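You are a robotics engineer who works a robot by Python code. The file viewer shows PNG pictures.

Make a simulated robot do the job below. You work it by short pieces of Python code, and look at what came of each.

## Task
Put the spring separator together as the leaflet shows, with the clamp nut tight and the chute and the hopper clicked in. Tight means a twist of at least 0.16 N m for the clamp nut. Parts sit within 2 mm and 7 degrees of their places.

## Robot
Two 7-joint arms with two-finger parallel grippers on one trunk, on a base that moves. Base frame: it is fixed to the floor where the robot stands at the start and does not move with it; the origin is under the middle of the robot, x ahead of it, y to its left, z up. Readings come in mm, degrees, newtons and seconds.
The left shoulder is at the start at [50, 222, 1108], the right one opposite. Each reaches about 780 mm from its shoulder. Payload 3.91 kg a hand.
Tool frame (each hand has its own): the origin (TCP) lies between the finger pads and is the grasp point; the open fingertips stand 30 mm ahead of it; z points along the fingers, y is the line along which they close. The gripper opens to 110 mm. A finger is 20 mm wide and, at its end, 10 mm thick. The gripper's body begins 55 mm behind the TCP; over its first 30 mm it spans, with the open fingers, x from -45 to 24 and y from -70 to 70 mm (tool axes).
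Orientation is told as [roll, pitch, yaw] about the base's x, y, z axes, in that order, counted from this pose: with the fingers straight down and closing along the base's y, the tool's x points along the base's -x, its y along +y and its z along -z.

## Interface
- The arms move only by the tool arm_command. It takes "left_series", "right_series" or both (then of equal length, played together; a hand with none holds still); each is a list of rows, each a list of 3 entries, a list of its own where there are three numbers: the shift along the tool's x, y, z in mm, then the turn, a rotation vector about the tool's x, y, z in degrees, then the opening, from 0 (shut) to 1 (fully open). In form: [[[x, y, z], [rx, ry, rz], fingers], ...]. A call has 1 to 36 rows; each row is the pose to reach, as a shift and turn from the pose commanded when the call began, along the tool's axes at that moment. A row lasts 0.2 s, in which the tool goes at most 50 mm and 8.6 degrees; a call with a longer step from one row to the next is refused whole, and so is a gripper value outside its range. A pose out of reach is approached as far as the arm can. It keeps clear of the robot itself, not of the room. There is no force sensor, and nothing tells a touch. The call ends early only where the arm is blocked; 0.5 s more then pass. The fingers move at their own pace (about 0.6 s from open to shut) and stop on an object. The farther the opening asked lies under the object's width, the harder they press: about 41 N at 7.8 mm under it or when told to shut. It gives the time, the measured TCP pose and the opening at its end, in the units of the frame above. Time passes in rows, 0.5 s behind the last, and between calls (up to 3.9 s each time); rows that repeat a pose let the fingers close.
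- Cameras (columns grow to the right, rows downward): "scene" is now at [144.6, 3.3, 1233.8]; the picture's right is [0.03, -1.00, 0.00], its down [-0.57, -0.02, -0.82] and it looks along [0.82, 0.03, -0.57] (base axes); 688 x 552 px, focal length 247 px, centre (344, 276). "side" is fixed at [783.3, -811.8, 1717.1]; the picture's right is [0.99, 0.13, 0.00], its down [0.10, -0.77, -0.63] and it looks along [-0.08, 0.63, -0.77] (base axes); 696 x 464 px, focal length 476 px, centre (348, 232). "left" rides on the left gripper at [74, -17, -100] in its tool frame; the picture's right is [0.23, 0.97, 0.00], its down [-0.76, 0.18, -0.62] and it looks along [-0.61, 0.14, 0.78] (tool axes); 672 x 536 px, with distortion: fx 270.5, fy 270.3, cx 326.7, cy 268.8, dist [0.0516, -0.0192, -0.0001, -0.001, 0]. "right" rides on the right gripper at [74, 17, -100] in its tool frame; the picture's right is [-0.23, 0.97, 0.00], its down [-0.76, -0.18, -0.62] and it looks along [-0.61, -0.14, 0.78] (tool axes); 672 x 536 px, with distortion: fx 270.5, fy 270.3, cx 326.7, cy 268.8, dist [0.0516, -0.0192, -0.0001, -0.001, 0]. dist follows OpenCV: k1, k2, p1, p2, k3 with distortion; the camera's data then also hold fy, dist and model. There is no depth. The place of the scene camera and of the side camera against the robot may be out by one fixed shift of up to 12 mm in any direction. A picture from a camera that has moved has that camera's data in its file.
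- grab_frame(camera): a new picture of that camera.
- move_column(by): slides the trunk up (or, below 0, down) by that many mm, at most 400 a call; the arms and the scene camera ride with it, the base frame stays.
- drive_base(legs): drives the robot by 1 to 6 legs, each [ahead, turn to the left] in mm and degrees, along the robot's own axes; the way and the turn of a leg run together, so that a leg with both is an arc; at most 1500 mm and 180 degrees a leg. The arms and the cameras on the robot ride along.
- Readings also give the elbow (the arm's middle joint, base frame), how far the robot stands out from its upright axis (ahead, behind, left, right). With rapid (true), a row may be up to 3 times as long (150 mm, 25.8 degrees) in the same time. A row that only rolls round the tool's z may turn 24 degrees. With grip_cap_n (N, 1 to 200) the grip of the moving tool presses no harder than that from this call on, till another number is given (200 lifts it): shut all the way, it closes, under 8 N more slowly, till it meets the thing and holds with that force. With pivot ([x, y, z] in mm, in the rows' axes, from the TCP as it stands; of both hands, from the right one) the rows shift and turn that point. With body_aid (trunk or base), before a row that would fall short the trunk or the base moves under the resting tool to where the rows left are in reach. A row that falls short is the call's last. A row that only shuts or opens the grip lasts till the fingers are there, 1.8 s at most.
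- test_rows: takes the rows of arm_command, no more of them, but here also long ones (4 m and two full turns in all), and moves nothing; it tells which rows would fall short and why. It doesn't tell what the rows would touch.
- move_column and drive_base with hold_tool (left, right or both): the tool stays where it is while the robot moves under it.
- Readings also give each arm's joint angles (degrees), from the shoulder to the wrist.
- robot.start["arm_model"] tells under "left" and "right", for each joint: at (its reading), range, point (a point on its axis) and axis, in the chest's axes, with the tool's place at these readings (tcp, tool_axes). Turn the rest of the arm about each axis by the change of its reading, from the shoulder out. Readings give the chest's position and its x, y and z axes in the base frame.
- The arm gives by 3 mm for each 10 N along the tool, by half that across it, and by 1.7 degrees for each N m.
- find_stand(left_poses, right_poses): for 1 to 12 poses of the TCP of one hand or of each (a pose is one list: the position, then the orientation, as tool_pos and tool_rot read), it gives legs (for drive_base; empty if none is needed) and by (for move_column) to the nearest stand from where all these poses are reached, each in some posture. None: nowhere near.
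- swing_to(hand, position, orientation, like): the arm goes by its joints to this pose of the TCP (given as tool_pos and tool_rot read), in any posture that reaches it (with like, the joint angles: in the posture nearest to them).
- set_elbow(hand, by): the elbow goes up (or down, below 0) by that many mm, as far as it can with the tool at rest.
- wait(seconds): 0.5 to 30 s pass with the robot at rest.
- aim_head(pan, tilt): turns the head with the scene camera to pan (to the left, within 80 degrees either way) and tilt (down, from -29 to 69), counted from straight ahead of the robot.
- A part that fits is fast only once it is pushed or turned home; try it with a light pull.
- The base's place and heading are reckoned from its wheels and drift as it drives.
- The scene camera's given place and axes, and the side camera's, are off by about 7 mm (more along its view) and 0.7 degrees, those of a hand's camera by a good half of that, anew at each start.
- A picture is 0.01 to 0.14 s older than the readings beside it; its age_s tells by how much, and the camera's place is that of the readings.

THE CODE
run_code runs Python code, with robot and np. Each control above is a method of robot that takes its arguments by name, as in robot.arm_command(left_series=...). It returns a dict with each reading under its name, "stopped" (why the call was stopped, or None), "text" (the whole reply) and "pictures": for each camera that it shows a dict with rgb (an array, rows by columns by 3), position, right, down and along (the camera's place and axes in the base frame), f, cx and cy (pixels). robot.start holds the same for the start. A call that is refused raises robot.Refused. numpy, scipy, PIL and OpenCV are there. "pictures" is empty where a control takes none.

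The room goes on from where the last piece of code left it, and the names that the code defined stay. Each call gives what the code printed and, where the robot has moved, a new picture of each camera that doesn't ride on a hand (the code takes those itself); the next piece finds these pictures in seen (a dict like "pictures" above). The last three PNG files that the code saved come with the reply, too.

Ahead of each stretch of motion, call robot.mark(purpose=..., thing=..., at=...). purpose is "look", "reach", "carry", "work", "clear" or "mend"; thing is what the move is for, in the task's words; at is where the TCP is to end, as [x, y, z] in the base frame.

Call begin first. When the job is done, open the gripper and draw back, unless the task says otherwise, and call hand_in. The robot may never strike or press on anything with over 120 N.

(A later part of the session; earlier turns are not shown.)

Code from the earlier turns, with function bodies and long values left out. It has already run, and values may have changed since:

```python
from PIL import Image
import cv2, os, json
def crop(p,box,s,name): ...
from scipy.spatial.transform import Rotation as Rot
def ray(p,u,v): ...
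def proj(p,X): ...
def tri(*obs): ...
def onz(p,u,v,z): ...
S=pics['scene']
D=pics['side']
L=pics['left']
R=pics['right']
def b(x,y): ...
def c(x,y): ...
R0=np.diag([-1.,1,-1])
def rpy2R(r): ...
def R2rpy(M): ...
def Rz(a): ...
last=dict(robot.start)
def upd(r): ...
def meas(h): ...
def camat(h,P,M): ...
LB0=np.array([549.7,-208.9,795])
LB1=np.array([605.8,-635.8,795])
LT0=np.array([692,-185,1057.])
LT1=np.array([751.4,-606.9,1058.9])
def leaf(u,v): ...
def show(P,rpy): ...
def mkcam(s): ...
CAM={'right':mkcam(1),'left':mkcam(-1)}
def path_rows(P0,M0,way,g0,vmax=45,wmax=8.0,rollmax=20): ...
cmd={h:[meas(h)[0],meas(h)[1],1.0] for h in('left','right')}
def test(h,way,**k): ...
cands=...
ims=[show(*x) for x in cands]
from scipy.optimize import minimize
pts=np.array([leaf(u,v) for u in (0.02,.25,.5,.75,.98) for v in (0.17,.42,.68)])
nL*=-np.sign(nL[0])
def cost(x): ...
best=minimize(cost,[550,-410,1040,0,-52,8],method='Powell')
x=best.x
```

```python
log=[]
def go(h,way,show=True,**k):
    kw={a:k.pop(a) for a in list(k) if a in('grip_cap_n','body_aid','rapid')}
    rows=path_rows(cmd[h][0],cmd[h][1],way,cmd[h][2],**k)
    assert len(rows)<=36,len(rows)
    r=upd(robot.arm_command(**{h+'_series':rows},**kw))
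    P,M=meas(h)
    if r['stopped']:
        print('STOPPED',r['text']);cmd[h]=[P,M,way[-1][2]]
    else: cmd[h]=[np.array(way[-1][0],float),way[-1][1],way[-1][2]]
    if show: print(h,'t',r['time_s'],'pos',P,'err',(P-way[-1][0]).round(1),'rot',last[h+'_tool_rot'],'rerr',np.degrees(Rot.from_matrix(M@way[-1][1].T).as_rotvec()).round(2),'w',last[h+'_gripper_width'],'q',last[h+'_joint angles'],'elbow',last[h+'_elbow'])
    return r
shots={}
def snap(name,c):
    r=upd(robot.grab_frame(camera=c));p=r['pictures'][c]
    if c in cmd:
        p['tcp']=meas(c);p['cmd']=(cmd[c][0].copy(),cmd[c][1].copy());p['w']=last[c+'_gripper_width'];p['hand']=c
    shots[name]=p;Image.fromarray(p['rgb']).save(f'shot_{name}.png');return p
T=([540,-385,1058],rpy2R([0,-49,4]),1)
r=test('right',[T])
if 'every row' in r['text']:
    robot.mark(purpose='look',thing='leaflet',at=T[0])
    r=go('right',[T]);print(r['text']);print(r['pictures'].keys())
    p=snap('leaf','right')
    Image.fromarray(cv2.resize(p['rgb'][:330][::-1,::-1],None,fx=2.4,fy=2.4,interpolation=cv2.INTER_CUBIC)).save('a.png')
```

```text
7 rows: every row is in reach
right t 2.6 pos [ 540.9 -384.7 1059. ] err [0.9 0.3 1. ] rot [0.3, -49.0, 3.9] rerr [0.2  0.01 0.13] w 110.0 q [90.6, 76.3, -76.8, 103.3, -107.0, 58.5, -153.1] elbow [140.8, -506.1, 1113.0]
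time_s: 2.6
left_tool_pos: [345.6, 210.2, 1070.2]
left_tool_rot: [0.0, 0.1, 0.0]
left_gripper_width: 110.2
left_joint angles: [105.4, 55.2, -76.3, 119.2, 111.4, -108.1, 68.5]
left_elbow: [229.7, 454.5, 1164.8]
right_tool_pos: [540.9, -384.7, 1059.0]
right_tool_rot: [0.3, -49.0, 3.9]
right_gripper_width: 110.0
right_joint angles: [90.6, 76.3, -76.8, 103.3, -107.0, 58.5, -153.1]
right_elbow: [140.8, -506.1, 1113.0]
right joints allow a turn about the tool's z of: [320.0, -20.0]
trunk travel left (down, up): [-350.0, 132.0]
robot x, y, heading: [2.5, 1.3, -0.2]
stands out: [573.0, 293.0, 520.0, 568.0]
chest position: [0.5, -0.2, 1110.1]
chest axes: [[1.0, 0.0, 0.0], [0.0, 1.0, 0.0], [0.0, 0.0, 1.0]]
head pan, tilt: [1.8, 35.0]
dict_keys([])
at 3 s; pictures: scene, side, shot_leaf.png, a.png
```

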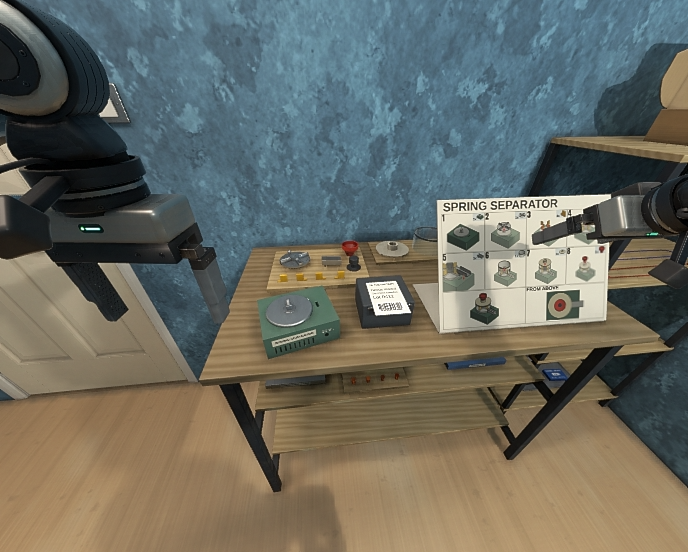

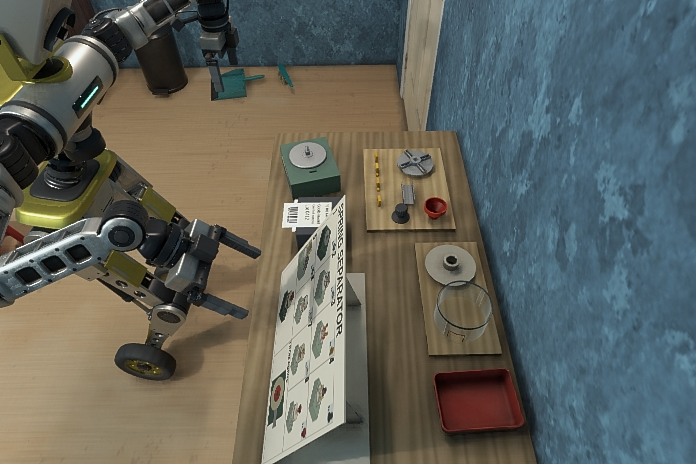

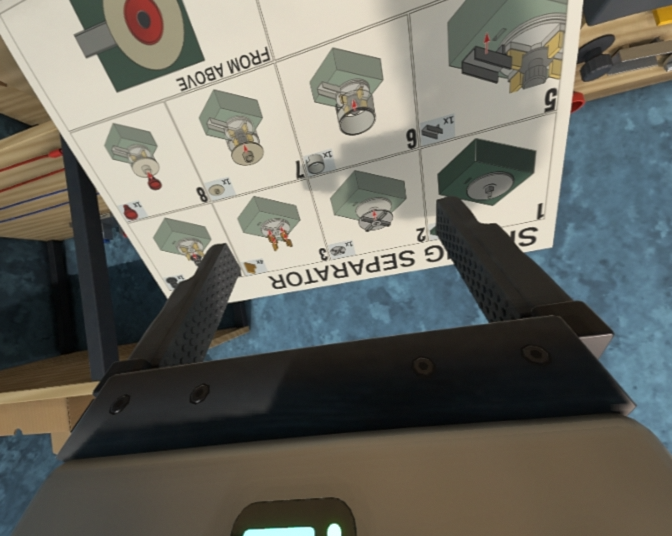

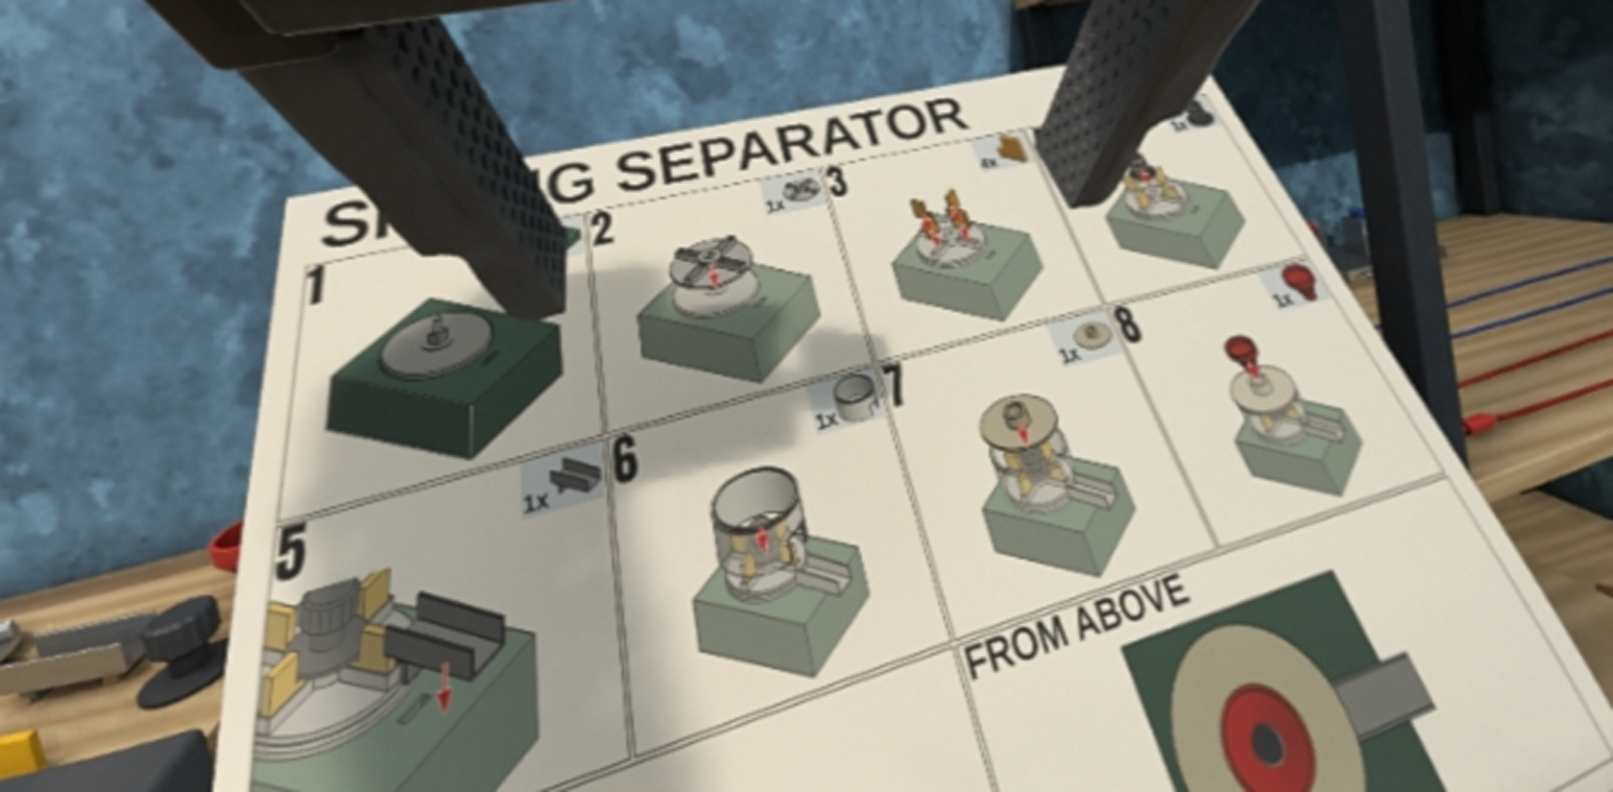

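```python
def avg(c,n=6):
    return np.mean([robot.grab_frame(camera=c)['pictures'][c]['rgb'].astype(np.float32) for i in range(n)],0)
A=avg('right',4)
def sharp(im,s,amt=0.8):
    z=cv2.resize(im.astype(np.float32),None,fx=s,fy=s,interpolation=cv2.INTER_LANCZOS4)
    return np.clip(z+amt*(z-cv2.GaussianBlur(z,(0,0),s*1.0)),0,255).astype(np.uint8)
F=A[::-1,::-1]
def fb(x0,y0,x1,y1,s): return sharp(F[206+y0:206+y1,x0:x1],s)
Image.fromarray(fb(95,180,270,330,7)).save('a.png')
Image.fromarray(fb(245,40,540,170,5)).save('b.png')
Image.fromarray(fb(260,105,600,300,4.5)).save('c.png')
```

```text
at 3 s; pictures: a.png, b.png, c.png
```

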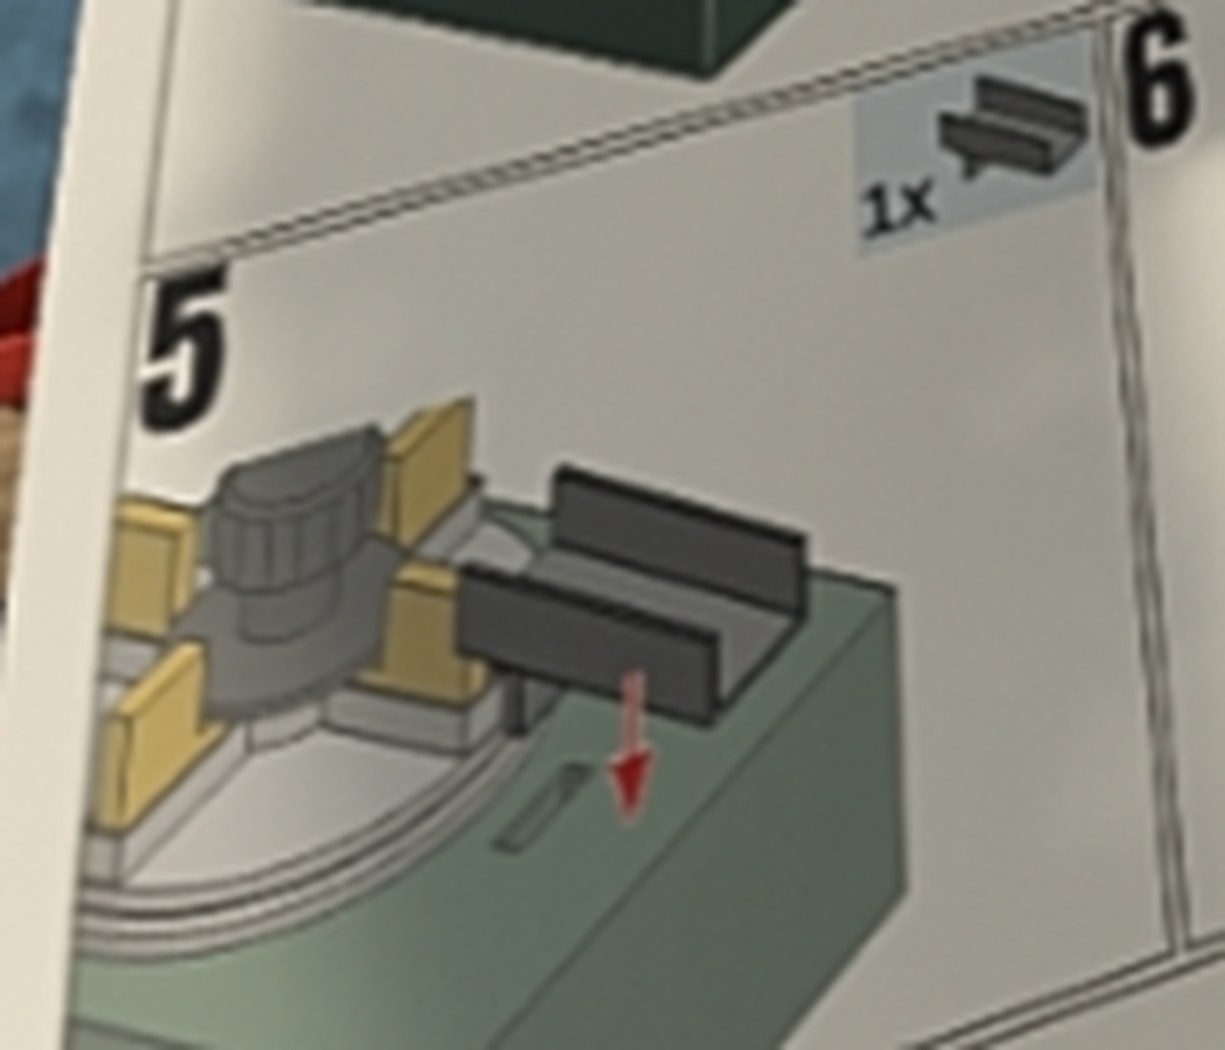

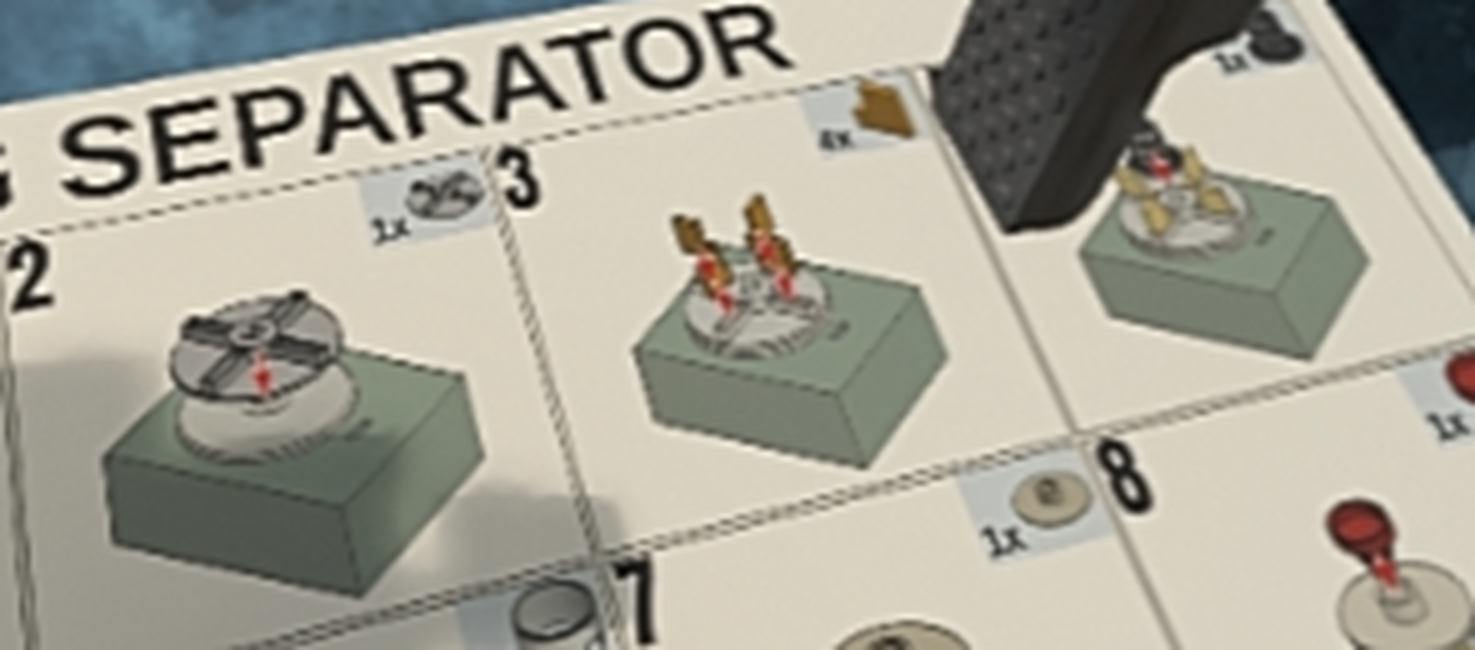

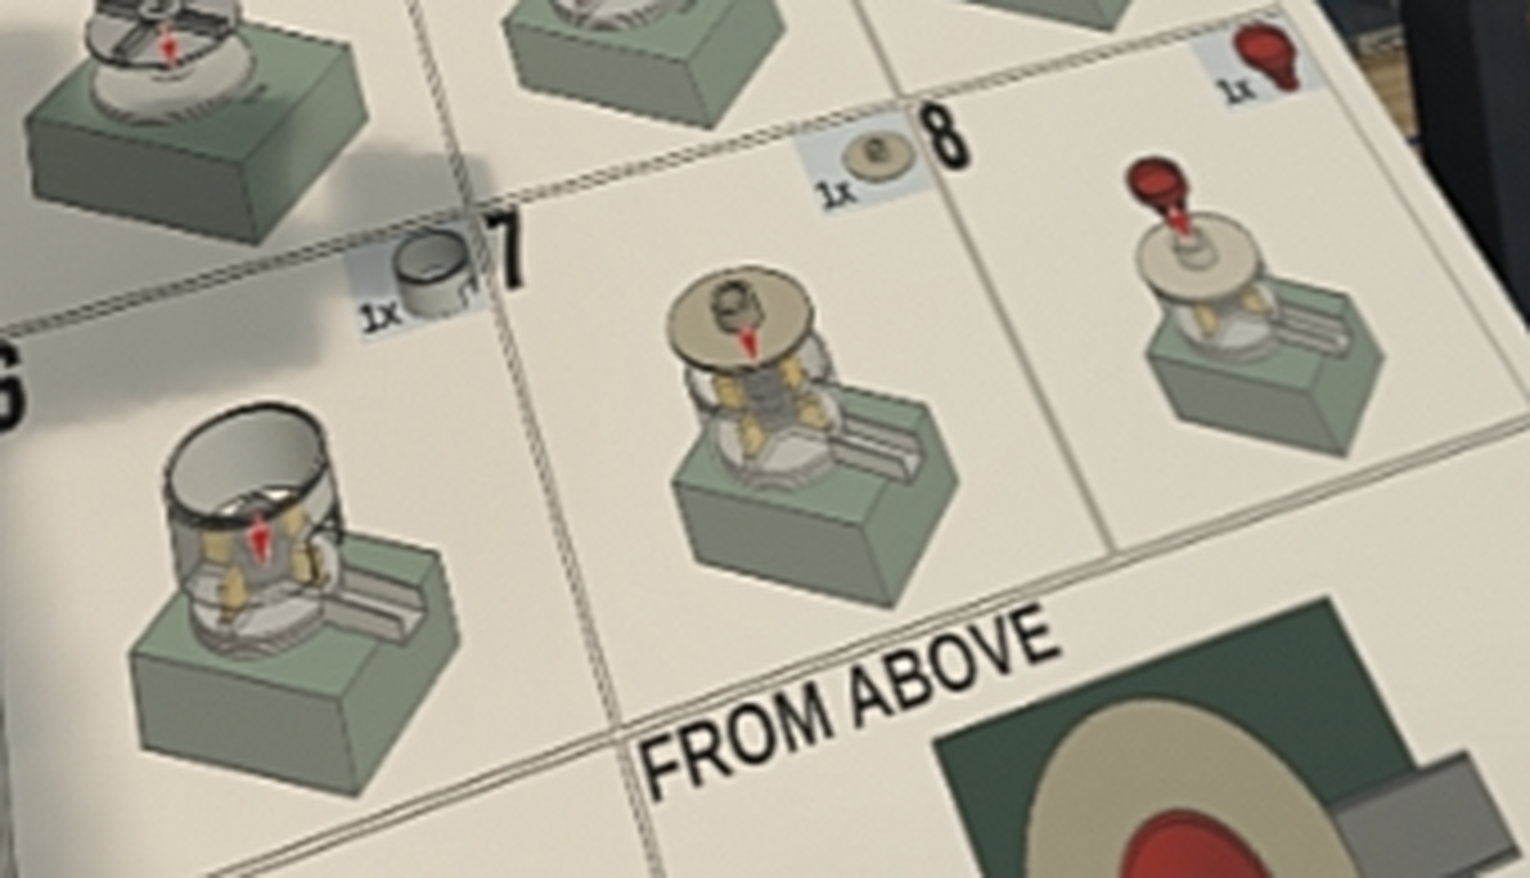

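```python
AM=robot.start['arm_model']
def fk(h,q):
    m=AM[h];T=np.eye(4);pts=[]
    for i in range(7):
        a=np.array(m['axis'][i],float);a/=np.linalg.norm(a);p=np.array(m['point'][i],float)
        pts.append(T[:3,:3]@p+T[:3,3])
        Rm=Rot.from_rotvec(a*np.radians(q[i]-m['at'][i])).as_matrix()
        X=np.eye(4);X[:3,:3]=Rm;X[:3,3]=p-Rm@p;T=T@X
    return T[:3,:3]@np.array(m['tcp'])+T[:3,3],T[:3,:3]@np.array(m['tool_axes']).T,np.array(pts)
P,M,pp=fk('right',last['right_joint angles']);print(P+last['chest position'],R2rpy(M),pp[3]+last['chest position'])
from scipy.optimize import least_squares
def ik(h,P,M,stand,q0,w=0.02,ez=None):
    X,Y,th,Z=stand;Rb=Rz(th);Pc=Rb.T@(np.array(P,float)-[X,Y,Z]);Mc=Rb.T@M
    lo,hi=np.array(AM[h]['range']).T
    def f(q):
        p,m,pp=fk(h,q)
        r=np.r_[p-Pc,np.degrees(Rot.from_matrix(m@Mc.T).as_rotvec())*3,w*(q-q0)]
        if ez is not None: r=np.r_[r,0.02*(pp[3][2]+Z-ez)]
        return r
    s=least_squares(f,np.clip(q0,lo+2.1,hi-2.1),bounds=(lo+2,hi-2))
    pp=fk(h,s.x)[2]@Rb.T+[X,Y,Z]
    return s.x,np.linalg.norm(s.fun[:6]),pp
q0=np.array(AM['left']['at'])
poses=dict(rotor=([835,189,825],-20),rotorplace=([550,139,880],0),vane=([740,96,840],-82),vp1=([560,110,905],-72),vp2=([520,130,905],18),nutpick=([807,-5,850],0),nutA=([550,139,920],150),nutB=([550,139,920],-30),chute=([830,80,830],-82),chuteP=([580,55,880],-72),drum=([905,-262,875],-110),drumP=([498,166,990],-100),lid=([932,-142,840],-20),lidP=([550,139,960],0),hop=([891,9,850],-20),hopP=([550,139,1020],0))
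for stand in [(290,-240,-15,1108),(320,-230,-5,1108),(320,-230,-5,1170)]:
    print(stand)
    for n,(P,y) in poses.items():
        q,e,pp=ik('left',P,rpy2R([0,0,y]),stand,q0,w=0.005,ez=stand[3]+50)
        print(f'{n:10s}',round(e,1),q.round(),pp[3].round())
```

```text
[ 540.36763223 -385.22826552 1058.51094429] [  0.23959106 -48.94272208   3.91655528] [ 139.81667423 -506.95202158 1115.60739481]
(290, -240, -15, 1108)
rotor      0.0 [ 114.   70. -145.   70.  111.  -63.  -14.] [ 574.  199. 1139.]
rotorplace 0.0 [ 74. 130. -92. 140.  86. -73.  25.] [ 293.  237. 1157.]
vane       0.0 [ 128.   87. -145.  108.   87.  -74.  -47.] [ 504.  240. 1113.]
vp1        4.7 [ 73. 126. -84. 142.  91. -78. -41.] [ 315.  245. 1156.]
vp2        12.8 [ 77. 137. -88. 142.  93. -79.  37.] [ 260.  223. 1155.]
nutpick    0.0 [ 113.   61. -133.   97.   99.  -66.   45.] [ 606.  168. 1156.]
nutA       0.5 [ 47. 138. -71. 141. 102. -59. 170.] [ 309.  207. 1254.]
nutB       0.0 [ 76. 133. -83. 141.  94. -80.  -7.] [ 281.  233. 1157.]
chute      0.0 [ 115.   64. -144.   85.  105.  -61.  -55.] [ 595.  179. 1154.]
chuteP     12.6 [ 61. 110. -77. 142.  87. -74. -24.] [ 400.  256. 1154.]
drum       0.0 [ 101.    7. -135.   44.  131.  -70.  -70.] [ 686.  -95. 1150.]
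drumP      0.1 [  90.  145.  -71.  140.  105. -102.  -89.] [ 219.  202. 1116.]
lid        0.0 [ 101.   18. -145.   48.  137.  -63.    7.] [ 692.  -32. 1146.]
lidP       0.0 [ 77. 134. -73. 140. 101. -88.  22.] [ 276.  231. 1157.]
hop        0.0 [ 107.   48. -135.   70.  113.  -65.    7.] [ 648.  114. 1155.]
hopP       0.0 [ 78. 132. -59. 136. 112. -99.  23.] [ 282.  233. 1157.]
(320, -230, -5, 1108)
rotor      0.0 [ 110.   55. -144.   72.  116.  -59.  -11.] [ 583.  209. 1154.]
rotorplace 2.8 [ 66. 116. -83. 142.  85. -73.  32.] [ 309.  270. 1156.]
vane       0.0 [ 119.   68. -142.  108.   93.  -64.  -42.] [ 528.  247. 1155.]
vp1        11.9 [ 63. 111. -72. 142.  93. -79. -35.] [ 340.  278. 1154.]
vp2        23.1 [ 72. 122. -82. 142.  95. -80.  43.] [ 282.  261. 1154.]
nutpick    0.0 [ 106.   47. -126.   96.   99.  -66.   48.] [ 615.  176. 1156.]
nutA       5.0 [ 17. 138. -47. 142. 111. -44. 170.] [ 359.  200. 1315.]
nutB       4.9 [ 70. 118. -75. 142.  95. -81.  -1.] [ 298.  267. 1156.]
chute      0.0 [ 108.   51. -135.   85.  106.  -61.  -52.] [ 601.  192. 1155.]
chuteP     15.2 [  9.  98. -23. 142.  87. -76. -17.] [ 428.  280. 1145.]
drum       0.0 [  99.  -12. -145.   32.  145.  -72.  -75.] [ 669. -112. 1137.]
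drumP      4.9 [ 78. 134. -65. 142. 109. -94. -85.] [ 220.  228. 1156.]
lid        0.0 [  98.    3. -145.   40.  141.  -66.    6.] [ 685.  -34. 1135.]
lidP       2.3 [ 72. 119. -66. 142. 102. -88.  29.] [ 292.  265. 1156.]
hop        0.0 [ 104.   35. -131.   68.  115.  -65.    9.] [ 651.  122. 1155.]
hopP       0.0 [ 73. 118. -51. 139. 113. -99.  30.] [ 297.  266. 1156.]
(320, -230, -5, 1170)
rotor      0.0 [ 100.   51. -145.   66.  120.  -51.  -14.] [ 603.  194. 1187.]
rotorplace 0.0 [ 56. 110. -90. 139.  72. -60.  38.] [ 345.  278. 1218.]
vane       0.0 [ 110.   62. -145.  104.   91.  -52.  -41.] [ 556.  232. 1206.]
vp1        3.5 [ 51. 107. -78. 142.  77. -66. -28.] [ 364.  280. 1217.]
vp2        14.4 [ 65. 117. -94. 142.  79. -66.  49.] [ 306.  269. 1218.]
nutpick    0.0 [ 105.   40. -139.   91.  104.  -51.   47.] [ 637.  147. 1217.]
nutA       0.8 [ 141.  136. -135.  142.   65. -113.  170.] [ 291.  215. 1004.]
nutB       0.0 [ 64. 115. -87. 142.  80. -69.   4.] [ 318.  273. 1219.]
chute      0.0 [ 103.   44. -145.   80.  113.  -48.  -55.] [ 626.  165. 1206.]
chuteP     1.9 [ 51.  91. -79. 142.  68. -73. -12.] [ 430.  282. 1163.]
drum       0.1 [  89.  -14. -145.   23.  142.  -70.  -77.] [ 666. -122. 1146.]
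drumP      12.7 [ 77. 133. -81. 142.  98. -83. -86.] [ 226.  232. 1217.]
lid        0.1 [  88.    1. -145.   31.  140.  -63.    4.] [ 684.  -47. 1145.]
lidP       4.3 [ 68. 117. -80. 142.  90. -77.  30.] [ 304.  269. 1218.]
hop        0.0 [ 101.   27. -145.   64.  127.  -53.    4.] [ 667.   89. 1204.]
hopP       2.5 [ 72. 119. -67. 142. 102. -88.  29.] [ 292.  265. 1218.]
at 3 s; pictures: none, as the robot has not moved
```

```python
for stand in [(330,-303,-8,1108),(325,-315,-12,1130),(320,-300,-12,1150)]:
    print(stand,(Rz(stand[2])@[50,222,0])[:2]+stand[:2])
    for n,(P,y) in poses.items():
        q,e,pp=ik('left',P,rpy2R([0,0,y]),stand,q0,w=0.005,ez=stand[3]+50)
        print(f'{n:10s}',round(e,1),q.round(),pp[3].round())
print('stool',onz(D,8,303,0),onz(D,25,240,420),'bin',onz(D,165,90,0))
print('shelf unit foot',onz(S,603,405,0),'wall',onz(S,620,420,0),onz(S,688,490,0))
S2=seen['scene'];D2=seen['side']
crop(D2,(0,60,260,400),3,"a.png")
```

```text
(330, -303, -8, 1108) [410.40983185 -90.11914379]
rotor      0.0 [ 111.   66. -145.   65.  115.  -63.  -23.] [ 577.  155. 1140.]
rotorplace 0.0 [ 74. 130. -92. 133.  88. -73.  11.] [ 277.  172. 1157.]
vane       0.0 [ 128.   87. -145.  105.   87.  -74.  -56.] [ 483.  199. 1113.]
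vp1        0.0 [ 74. 128. -85. 137.  91. -77. -54.] [ 286.  177. 1157.]
vp2        0.0 [ 77. 138. -89. 138.  91. -77.  26.] [ 239.  149. 1157.]
nutpick    0.0 [ 114.   62. -134.   99.   98.  -66.   39.] [ 589.  144. 1156.]
nutA       0.0 [ 75. 132. -83. 134.  94. -80. 160.] [ 267.  167. 1157.]
nutB       0.0 [ 75. 132. -83. 133.  94. -80. -20.] [ 267.  167. 1157.]
chute      0.0 [ 115.   63. -143.   84.  106.  -61.  -62.] [ 584.  148. 1154.]
chuteP     1.6 [ 66. 117. -83. 142.  85. -73. -37.] [ 345.  197. 1156.]
drum       0.0 [ 101.   14. -123.   61.  116.  -70.  -63.] [ 705.  -74. 1155.]
drumP      0.0 [  79.  144.  -71.  131.  105.  -94. -104.] [ 213.  128. 1157.]
lid        0.0 [ 102.   23. -137.   59.  125.  -62.   10.] [ 698.  -26. 1153.]
lidP       0.0 [ 77. 133. -75. 133. 100. -88.   9.] [ 263.  164. 1157.]
hop        0.0 [ 107.   49. -134.   73.  111.  -65.    3.] [ 640.   94. 1155.]
hopP       0.0 [ 78. 131. -61. 129. 109. -99.  10.] [ 268.  167. 1157.]
(325, -315, -12, 1130) [ 420.0637754  -108.24681718]
rotor      0.0 [ 108.   71. -145.   62.  116.  -61.  -27.] [ 583.  141. 1148.]
rotorplace 0.0 [ 74. 134. -98. 130.  86. -68.   7.] [ 283.  152. 1179.]
vane       0.0 [ -5. 100. -24. 104.  94. -60. -59.] [ 503.  175. 1174.]
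vp1        0.0 [ 75. 134. -92. 135.  88. -73. -59.] [ 288.  155. 1179.]
vp2        0.0 [ 77. 143. -96. 135.  88. -73.  22.] [ 244.  128. 1179.]
nutpick    0.0 [ 119.   67. -145.   99.   97.  -61.   37.] [ 592.  131. 1177.]
nutA       0.0 [ 76. 137. -90. 131.  91. -76. 155.] [ 270.  145. 1179.]
nutB       0.0 [ 76. 137. -90. 131.  91. -76. -25.] [ 270.  145. 1179.]
chute      0.0 [ 114.   70. -145.   83.  104.  -60.  -64.] [ 585.  138. 1162.]
chuteP     0.0 [ 70. 123. -94. 140.  81. -68. -41.] [ 342.  175. 1179.]
drum       0.0 [ 102.   21. -128.   66.  116.  -66.  -62.] [ 713.  -77. 1176.]
drumP      2.8 [ 106.  145.  -81.  128.   91. -113. -105.] [ 239.  121. 1070.]
lid        0.0 [ 103.   28. -143.   62.  127.  -58.    9.] [ 706.  -35. 1174.]
lidP       0.0 [ 77. 139. -82. 131.  97. -84.   4.] [ 263.  141. 1179.]
hop        0.0 [ 109.   53. -141.   73.  114.  -60.    0.] [ 647.   80. 1176.]
hopP       0.0 [ 79. 139. -69. 129. 105. -95.   4.] [ 263.  141. 1179.]
(320, -300, -12, 1150) [415.0637754  -93.24681718]
rotor      0.0 [ 104.   68. -145.   62.  118.  -57.  -26.] [ 591.  148. 1163.]
rotorplace 0.0 [  73.  131. -102.  131.   82.  -64.   12.] [ 294.  175. 1199.]
vane       0.0 [ 67.  90. -90. 103.  84. -67. -56.] [ 493.  195. 1143.]
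vp1        0.0 [ 73. 130. -96. 136.  84. -69. -53.] [ 300.  177. 1199.]
vp2        0.0 [  76.  140. -100.  137.   84.  -69.   27.] [ 252.  152. 1199.]
nutpick    0.0 [ 115.   63. -145.   97.   98.  -57.   39.] [ 606.  131. 1196.]
nutA       0.0 [ 75. 135. -94. 133.  88. -72. 160.] [ 277.  167. 1199.]
nutB       0.0 [ 75. 135. -94. 133.  88. -72. -20.] [ 277.  167. 1199.]
chute      0.0 [ 110.   66. -145.   82.  105.  -55.  -63.] [ 597.  141. 1179.]
chuteP     0.0 [ 65. 118. -95. 141.  76. -64. -34.] [ 364.  197. 1199.]
drum       0.0 [ 102.   15. -135.   61.  124.  -61.  -65.] [ 710.  -93. 1194.]
drumP      5.2 [ 109.  145.  -86.  132.   88. -113. -102.] [ 239.  136. 1075.]
lid        0.0 [ 100.   24. -145.   57.  131.  -56.    8.] [ 707.  -42. 1181.]
lidP       0.0 [ 77. 137. -85. 133.  94. -80.   8.] [ 266.  161. 1199.]
hop        0.0 [ 107.   49. -145.   71.  118.  -56.    0.] [ 656.   77. 1194.]
hopP       0.0 [ 78. 138. -72. 132. 103. -91.   8.] [ 262.  158. 1199.]
stool [-753.6   14.     0. ] [-465.7   54.5  420. ] bin [-673.5 1551.4    0. ]
shelf unit foot [  824.8 -1269.      0. ] wall [  754.2 -1290.9     0. ] [  496.  -1326.3     0. ]
at 3 s; pictures: a.png
```

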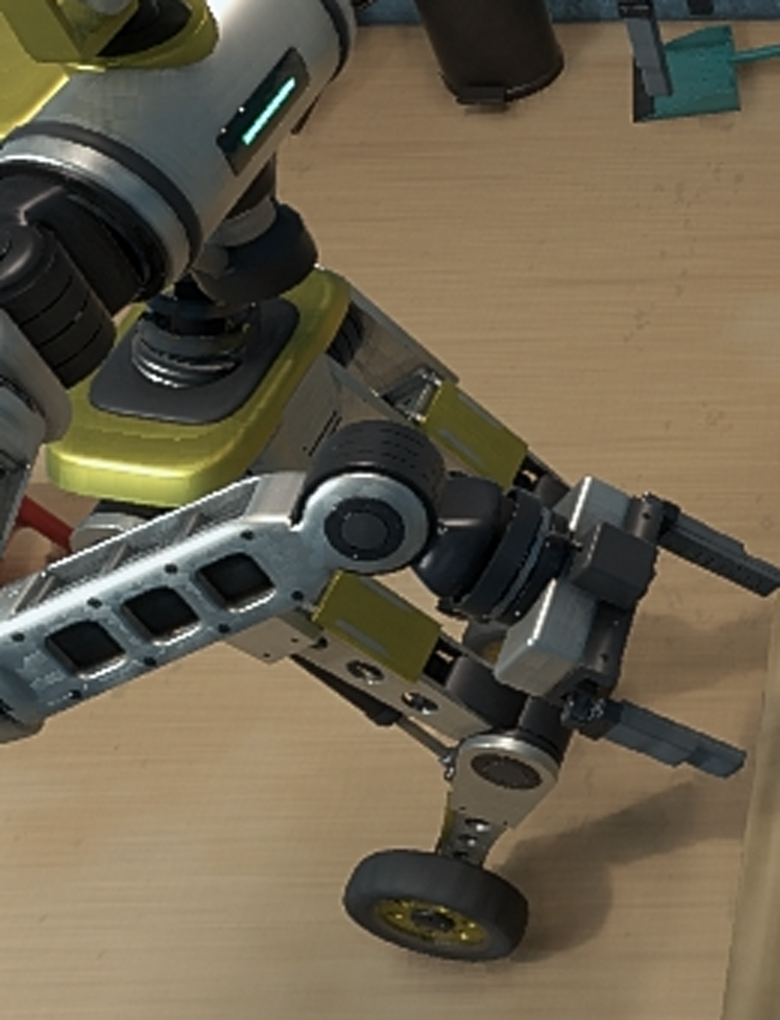

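```python
def onplane(p,u,v,P0,n):
    o,d=ray(p,u,v);return (o+d*((np.array(P0)-o)@n)/(d@n)).round(1)
nT=np.array([np.cos(np.radians(8)),np.sin(np.radians(8)),0])
print('shelf back-left top',onplane(S2,552,139,[1085,-548,0],nT),' front plane',onplane(S2,687,157,[825,-1269,0],nT),onplane(S2,672,349,[825,-1269,0],nT),onplane(S2,687,185,[825,-1269,0],nT),onplane(S2,620,255,[825,-1269,0],nT))
poses['drum']=([925,-238,875],-140);poses['drumP']=([508,180,990],-130)
for stand in [(390,-325,5,1108),(385,-330,5,1130)]:
    print(stand,(Rz(stand[2])@[50,222,0])[:2]+stand[:2])
    for n,(P,y) in poses.items():
        q,e,pp=ik('left',P,rpy2R([0,0,y]),stand,q0,w=0.005,ez=stand[3]+50)
        print(f'{n:10s}',round(e,1),q.round(),pp[3].round())
test('left',[([180,455,1030],rpy2R([0,0,-5]),1)])
test('right',[([370,-260,1200],rpy2R([0,-45,0]),1)])
crop(S2,(500,40,688,440),3,'a.png')
```

```text
shelf back-left top [1100.7 -659.5 1138.3]  front plane [ 746.9 -713.1 1141.3] [  828.  -1290.3   428.9] [ 754.5 -767.2 1081.5] [ 748.8 -726.6  898.5]
(390, -325, 5, 1108) [420.46116001 -99.48698989]
rotor      0.0 [ 108.   53. -145.   66.  120.  -60.  -26.] [ 584.  146. 1151.]
rotorplace 0.0 [ 69. 120. -86. 132.  88. -73.   8.] [ 275.  157. 1157.]
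vane       0.0 [ 123.   71. -145.  106.   94.  -65.  -57.] [ 495.  186. 1152.]
vp1        0.0 [ 69. 118. -79. 137.  91. -78. -58.] [ 283.  161. 1157.]
vp2        0.0 [ 74. 128. -85. 137.  91. -77.  22.] [ 238.  132. 1157.]
nutpick    0.0 [ 108.   53. -127.  101.   97.  -66.   38.] [ 588.  143. 1156.]
nutA       0.0 [ 71. 122. -78. 133.  94. -80. 156.] [ 265.  151. 1157.]
nutB       0.0 [ 71. 122. -78. 133.  94. -80. -24.] [ 265.  151. 1157.]
chute      0.0 [ 109.   53. -136.   86.  105.  -61.  -63.] [ 584.  146. 1155.]
chuteP     2.3 [ 56. 108. -72. 142.  85. -73. -41.] [ 337.  183. 1155.]
drum       0.0 [ 101.    5. -121.   61.  115.  -70.  -97.] [ 713.  -64. 1154.]
drumP      0.0 [  77.  131.  -69.  126.  103.  -94. -138.] [ 226.  122. 1156.]
lid        0.0 [ 102.   14. -132.   63.  121.  -62.   12.] [ 703.  -17. 1154.]
lidP       0.0 [ 73. 123. -70. 132. 100. -88.   6.] [ 262.  148. 1157.]
hop        0.0 [ 104.   39. -129.   75.  110.  -65.    3.] [ 641.   96. 1155.]
hopP       0.0 [ 74. 121. -57. 129. 108. -99.   6.] [ 267.  152. 1156.]
(385, -330, 5, 1130) [ 415.46116001 -104.48698989]
rotor      0.0 [ 103.   51. -145.   61.  123.  -58.  -29.] [ 591.  135. 1160.]
rotorplace 0.0 [ 66. 117. -88. 130.  86. -68.   8.] [ 283.  159. 1179.]
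vane       0.0 [ 118.   69. -145.  103.   94.  -60.  -58.] [ 502.  178. 1171.]
vp1        0.0 [ 66. 116. -82. 135.  88. -73. -57.] [ 289.  161. 1179.]
vp2        0.0 [ 72. 126. -89. 135.  88. -73.  23.] [ 244.  135. 1179.]
nutpick    0.0 [ 107.   50. -132.   98.   98.  -61.   37.] [ 593.  131. 1178.]
nutA       0.0 [ 70. 120. -82. 131.  91. -76. 157.] [ 270.  151. 1179.]
nutB       0.0 [ 70. 120. -82. 131.  91. -76. -23.] [ 270.  151. 1179.]
chute      0.0 [ 108.   50. -141.   82.  109.  -56.  -65.] [ 593.  131. 1176.]
chuteP     0.0 [ 50. 106. -72. 140.  81. -69. -40.] [ 344.  181. 1177.]
drum       0.0 [ 101.    3. -129.   58.  122.  -65. -100.] [ 709.  -81. 1175.]
drumP      0.0 [  76.  130.  -73.  126.  101.  -90. -138.] [ 226.  121. 1178.]
lid        0.0 [ 102.   10. -141.   60.  130.  -57.    8.] [ 703.  -40. 1174.]
lidP       0.0 [ 72. 121. -74. 131.  97. -84.   6.] [ 263.  147. 1179.]
hop        0.0 [ 104.   36. -135.   72.  115.  -60.    0.] [ 646.   79. 1176.]
hopP       0.0 [ 73. 121. -62. 129. 105. -95.   6.] [ 263.  148. 1178.]
7 rows: every row is in reach
6 rows: every row is in reach
at 3 s; pictures: scene, side, a.png
```

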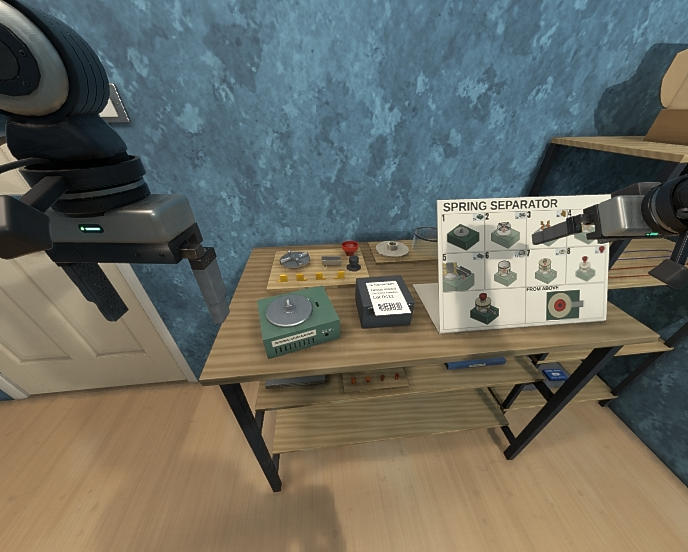

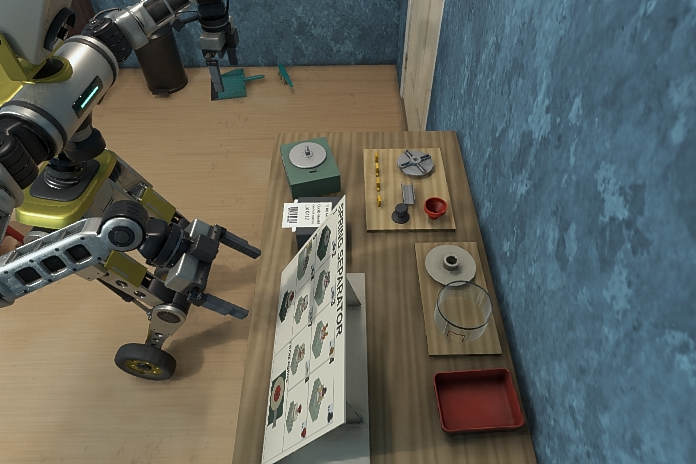

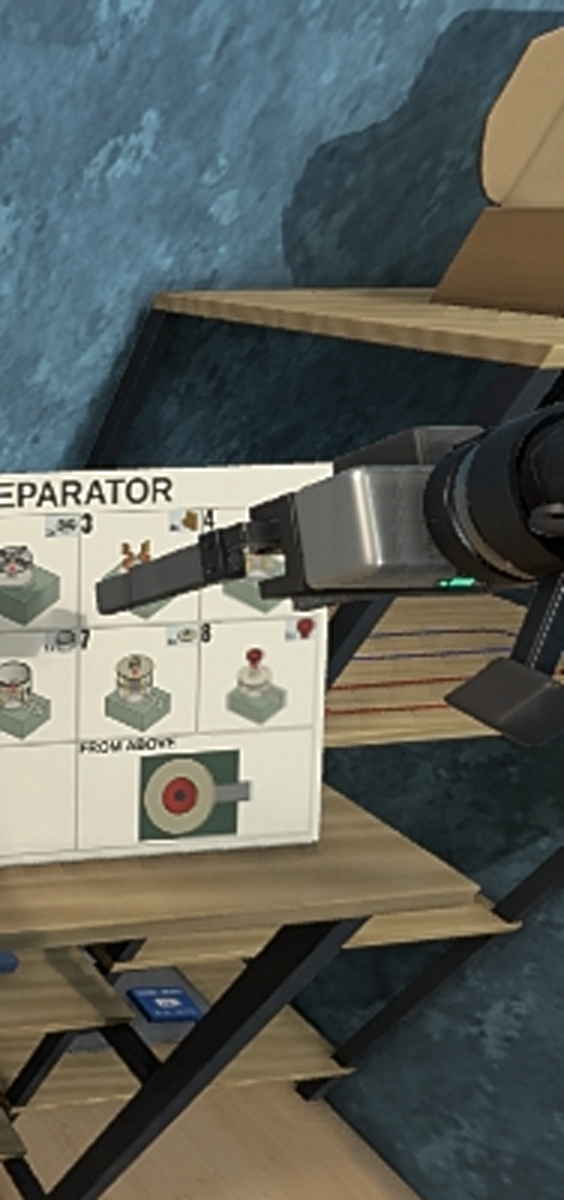

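```python
def go2(wl,wr):
    n=max(len(path_rows(cmd[h][0],cmd[h][1],w,cmd[h][2])) for h,w in(('left',wl),('right',wr)))
    ser={}
    for h,w in(('left',wl),('right',wr)):
        d=np.linalg.norm(np.array(w[0][0])-cmd[h][0])
        ser[h+'_series']=path_rows(cmd[h][0],cmd[h][1],[(w[0][0],w[0][1],w[0][2],d/n*1.0001)],cmd[h][2])
    r=upd(robot.arm_command(**ser))
    for h,w in(('left',wl),('right',wr)): cmd[h]=[np.array(w[0][0],float),w[0][1],w[0][2]]
    return r
robot.mark(purpose='reach',thing='rotor',at=[530,130,1030])
r=go2([([185,452,1030],rpy2R([0,0,-5]),1)],[([350,-275,1200],rpy2R([0,-45,0]),1)])
print(r['text'])
# turn right, then one arc to the stand
tx,ty,th=383,-335,5.0
x0,y0,h0=last['robot x, y, heading']
ch=np.degrees(np.arctan2(ty-y0,tx-x0));hs=2*ch-th;turn=th-hs;Ld=np.hypot(tx-x0,ty-y0);arc=Ld*np.radians(turn)/2/np.sin(np.radians(turn)/2)
print(hs-h0,arc,turn)
```

```text
time_s: 4.5
left_tool_pos: [183.1, 452.4, 1030.4]
left_tool_rot: [-0.2, -0.1, -5.1]
left_gripper_width: 110.2
left_joint angles: [95.6, 119.2, -67.8, 129.1, 105.9, -112.3, 7.5]
left_elbow: [-81.1, 489.3, 1105.1]
right_tool_pos: [350.6, -276.4, 1199.5]
right_tool_rot: [-0.2, -45.1, 0.3]
right_gripper_width: 110.0
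right_joint angles: [116.5, 72.2, -60.0, 130.3, -86.4, 102.9, -123.0]
right_elbow: [141.1, -498.4, 1164.2]
left joints allow a turn about the tool's z of: [180.0, -170.0]
right joints allow a turn about the tool's z of: [290.0, -50.0]
trunk travel left (down, up): [-350.0, 132.0]
robot x, y, heading: [2.5, 1.3, -0.2]
stands out: [378.0, 293.0, 552.0, 567.0]
chest position: [0.7, -0.3, 1110.1]
chest axes: [[1.0, -0.0001, -0.0003], [0.0001, 1.0, 0.0001], [0.0003, -0.0001, 1.0]]
head pan, tilt: [1.8, 35.0]
-87.74288225423474 568.0857881833535 92.94288225423475
at 4 s; pictures: scene, side
```

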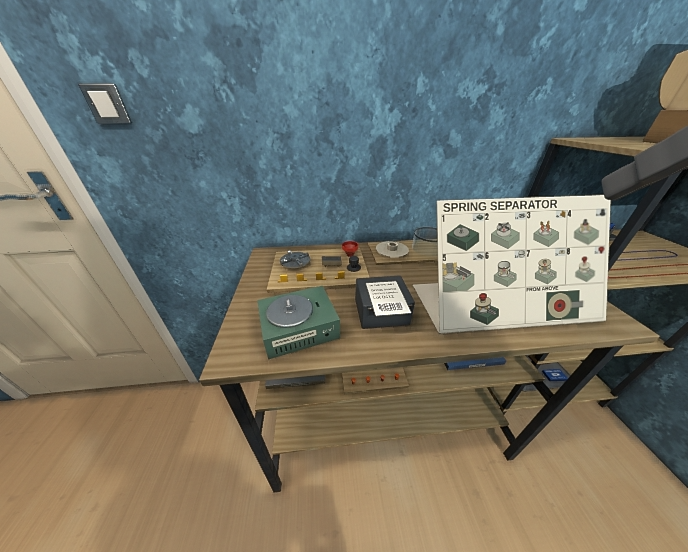

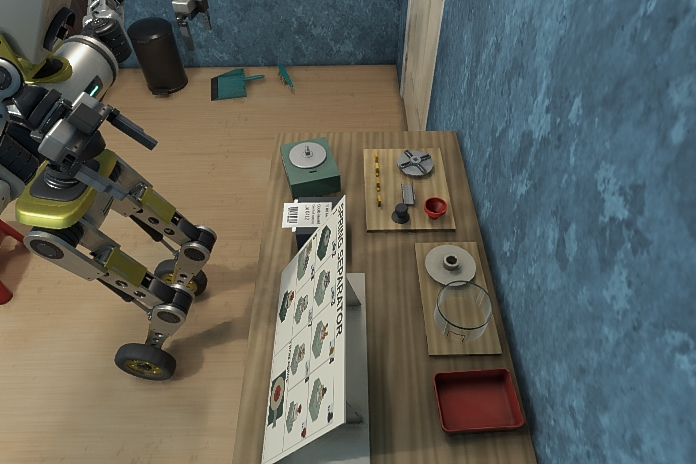

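```python
S3=seen['scene'];D3=seen['side']
robot.mark(purpose='reach',thing='rotor',at=[528,131,1030])
r=upd(robot.drive_base(legs=[[0,round(hs-h0,1)],[round(arc,1),round(turn,1)]]))
print(r['text'])
for h in cmd: cmd[h]=[meas(h)[0],meas(h)[1],1.0]
p=snap('b0','left')
```

```text
time_s: 16.4
left_tool_pos: [541.3, 95.3, 1029.2]
left_tool_rot: [-0.1, -0.2, -10.1]
left_gripper_width: 110.2
left_joint angles: [95.4, 119.1, -67.7, 129.2, 105.8, -112.3, 7.7]
left_elbow: [285.4, 155.0, 1103.2]
right_tool_pos: [642.1, -643.5, 1199.1]
right_tool_rot: [-0.1, -45.0, -4.8]
right_gripper_width: 110.0
right_joint angles: [116.4, 72.1, -59.9, 130.2, -86.3, 102.9, -123.1]
right_elbow: [414.6, -852.5, 1167.8]
trunk travel left (down, up): [-352.0, 131.0]
robot x, y, heading: [321.5, -342.9, -5.0]
stands out: [378.0, 293.0, 552.0, 567.0]
chest position: [319.3, -339.4, 1110.8]
chest axes: [[0.9962, -0.0877, 0.0], [0.0877, 0.9962, 0.0], [0.0, 0.0, 1.0]]
head pan, tilt: [1.8, 35.0]
stopped in leg 2: the robot was blocked (the scanner: something stands in the base's way); the commanded pose is now the measured one
at 16 s; pictures: scene, side, shot_b0.png
```

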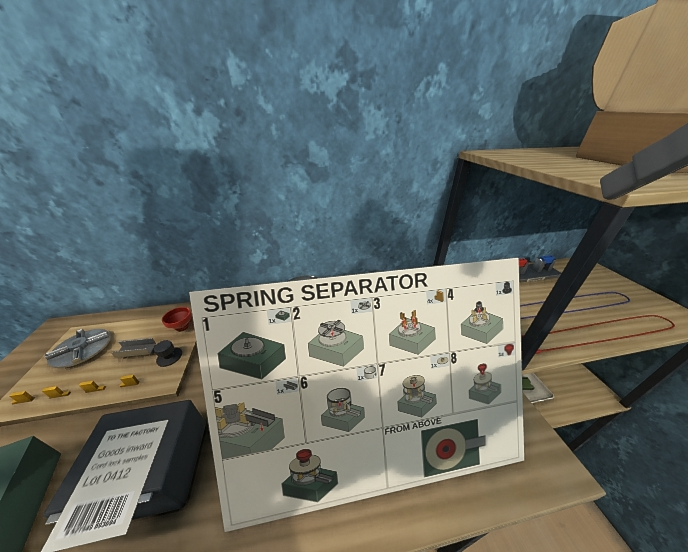

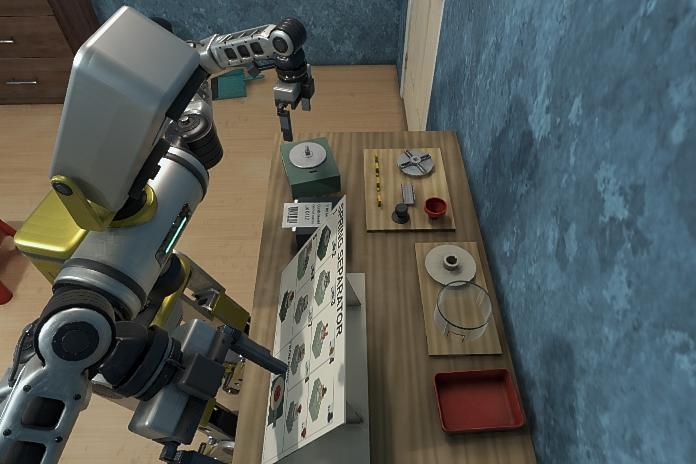

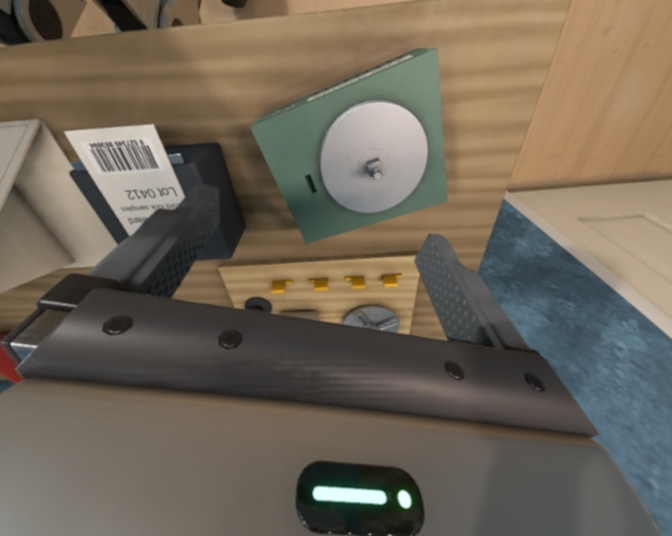

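```python
def camtcp(p,h='left'):
    t,Rc=CAM[h];W=np.stack([p['right'],p['down'],p['along']],1);U,_,Vt=np.linalg.svd(W);W=U@Vt
    M=W@Rc.T;return np.array(p['position'])-M@t,M
for n,p,h in(('L0',L,'left'),('R0',R,'right'),('leaf',shots['leaf'],'right'),('b0',shots['b0'],'left')):
    P,M=camtcp(p,h);print(n,P.round(2),R2rpy(M).round(2),p.get('tcp',[0])[0])
P,M,pp=fk('left',last['left_joint angles']);C=np.array(last['chest axes']).T;print(C,last['chest position'])
print('fk',C.T@P+last['chest position'],C@P+last['chest position'])
p=shots['b0']
print('shaft',onz(p,377,174,890),'vanes',[onz(p,u,v,825) for u,v in((391,281),(358,282),(321,284),(279,287))])
stand=(319.3,-339.4,-5,1110.8)
for n,(P,y) in poses.items():
    q,e,pp=ik('left',P,rpy2R([0,0,y]),stand,q0,w=0.005,ez=stand[3]+50)
    print(f'{n:10s}',round(e,1),q.round(),pp[3].round())
Image.fromarray(sharp(avg('left',4)[30:340,210:470],4)).save('a.png')
crop(seen['scene'],(180,250,540,540),3.5,'b.png')
```

```text
L0 [ 344.72  210.74 1069.26] [-0.06  0.01  0.18] 0
R0 [ 377.03 -140.42 1101.46] [-0.01  0.04 -0.01] 0
leaf [ 538.9  -384.44 1057.09] [  0.43 -49.01   3.68] [ 540.9 -384.7 1059. ]
b0 [ 541.79   94.9  1029.03] [-0.01 -0.1  -9.88] [ 541.3   95.3 1029.2]
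[[ 0.9962  0.0877  0.    ]
 [-0.0877  0.9962  0.    ]
 [ 0.      0.      1.    ]] [319.3, -339.4, 1110.8]
fk [ 462.49087029  126.64472882 1030.94665185] [ 541.71346637   94.45892243 1030.94665185]
shaft [547.7 139.5 890. ] vanes [array([726.6, 200.9, 825. ]), array([731.4, 152.2, 825. ]), array([738.4,  97.1, 825. ]), array([748. ,  33.7, 825. ])]
rotor      0.0 [ 102.   56. -145.   47.  129.  -64.  -36.] [ 586.  100. 1131.]
rotorplace 0.0 [ 70. 123. -88. 124.  90. -72.   6.] [ 276.  149. 1160.]
vane       0.0 [ 124.   79. -145.   96.   94.  -68.  -64.] [ 479.  161. 1136.]
vp1        0.0 [ 71. 122. -82. 129.  92. -77. -59.] [ 282.  152. 1160.]
vp2        0.0 [ 74. 131. -87. 130.  92. -77.  22.] [ 239.  131. 1160.]
nutpick    0.0 [ 111.   59. -134.   91.  102.  -65.   30.] [ 570.  110. 1158.]
nutA       0.0 [ 73. 125. -81. 125.  95. -80. 155.] [ 266.  145. 1160.]
nutB       0.0 [ 73. 125. -81. 125.  95. -80. -25.] [ 266.  145. 1160.]
chute      0.0 [ 110.   57. -143.   73.  114.  -60.  -72.] [ 577.  104. 1156.]
chuteP     0.0 [ 63. 113. -79. 134.  87. -72. -44.] [ 329.  166. 1159.]
drum       0.0 [ 101.   11. -132.   48.  127.  -70. -108.] [ 683. -108. 1154.]
drumP      0.0 [  77.  133.  -72.  119.  102.  -93. -138.] [ 226.  123. 1159.]
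lid        0.0 [ 101.   17. -145.   49.  137.  -63.   -1.] [ 679.  -69. 1150.]
lidP       0.0 [ 74. 126. -74. 124.  99. -87.   5.] [ 261.  143. 1160.]
hop        0.0 [ 105.   42. -138.   61.  121.  -64.   -8.] [ 630.   47. 1156.]
hopP       0.0 [ 75. 124. -62. 121. 106. -99.   5.] [ 266.  145. 1159.]
at 16 s; pictures: a.png, b.png
```

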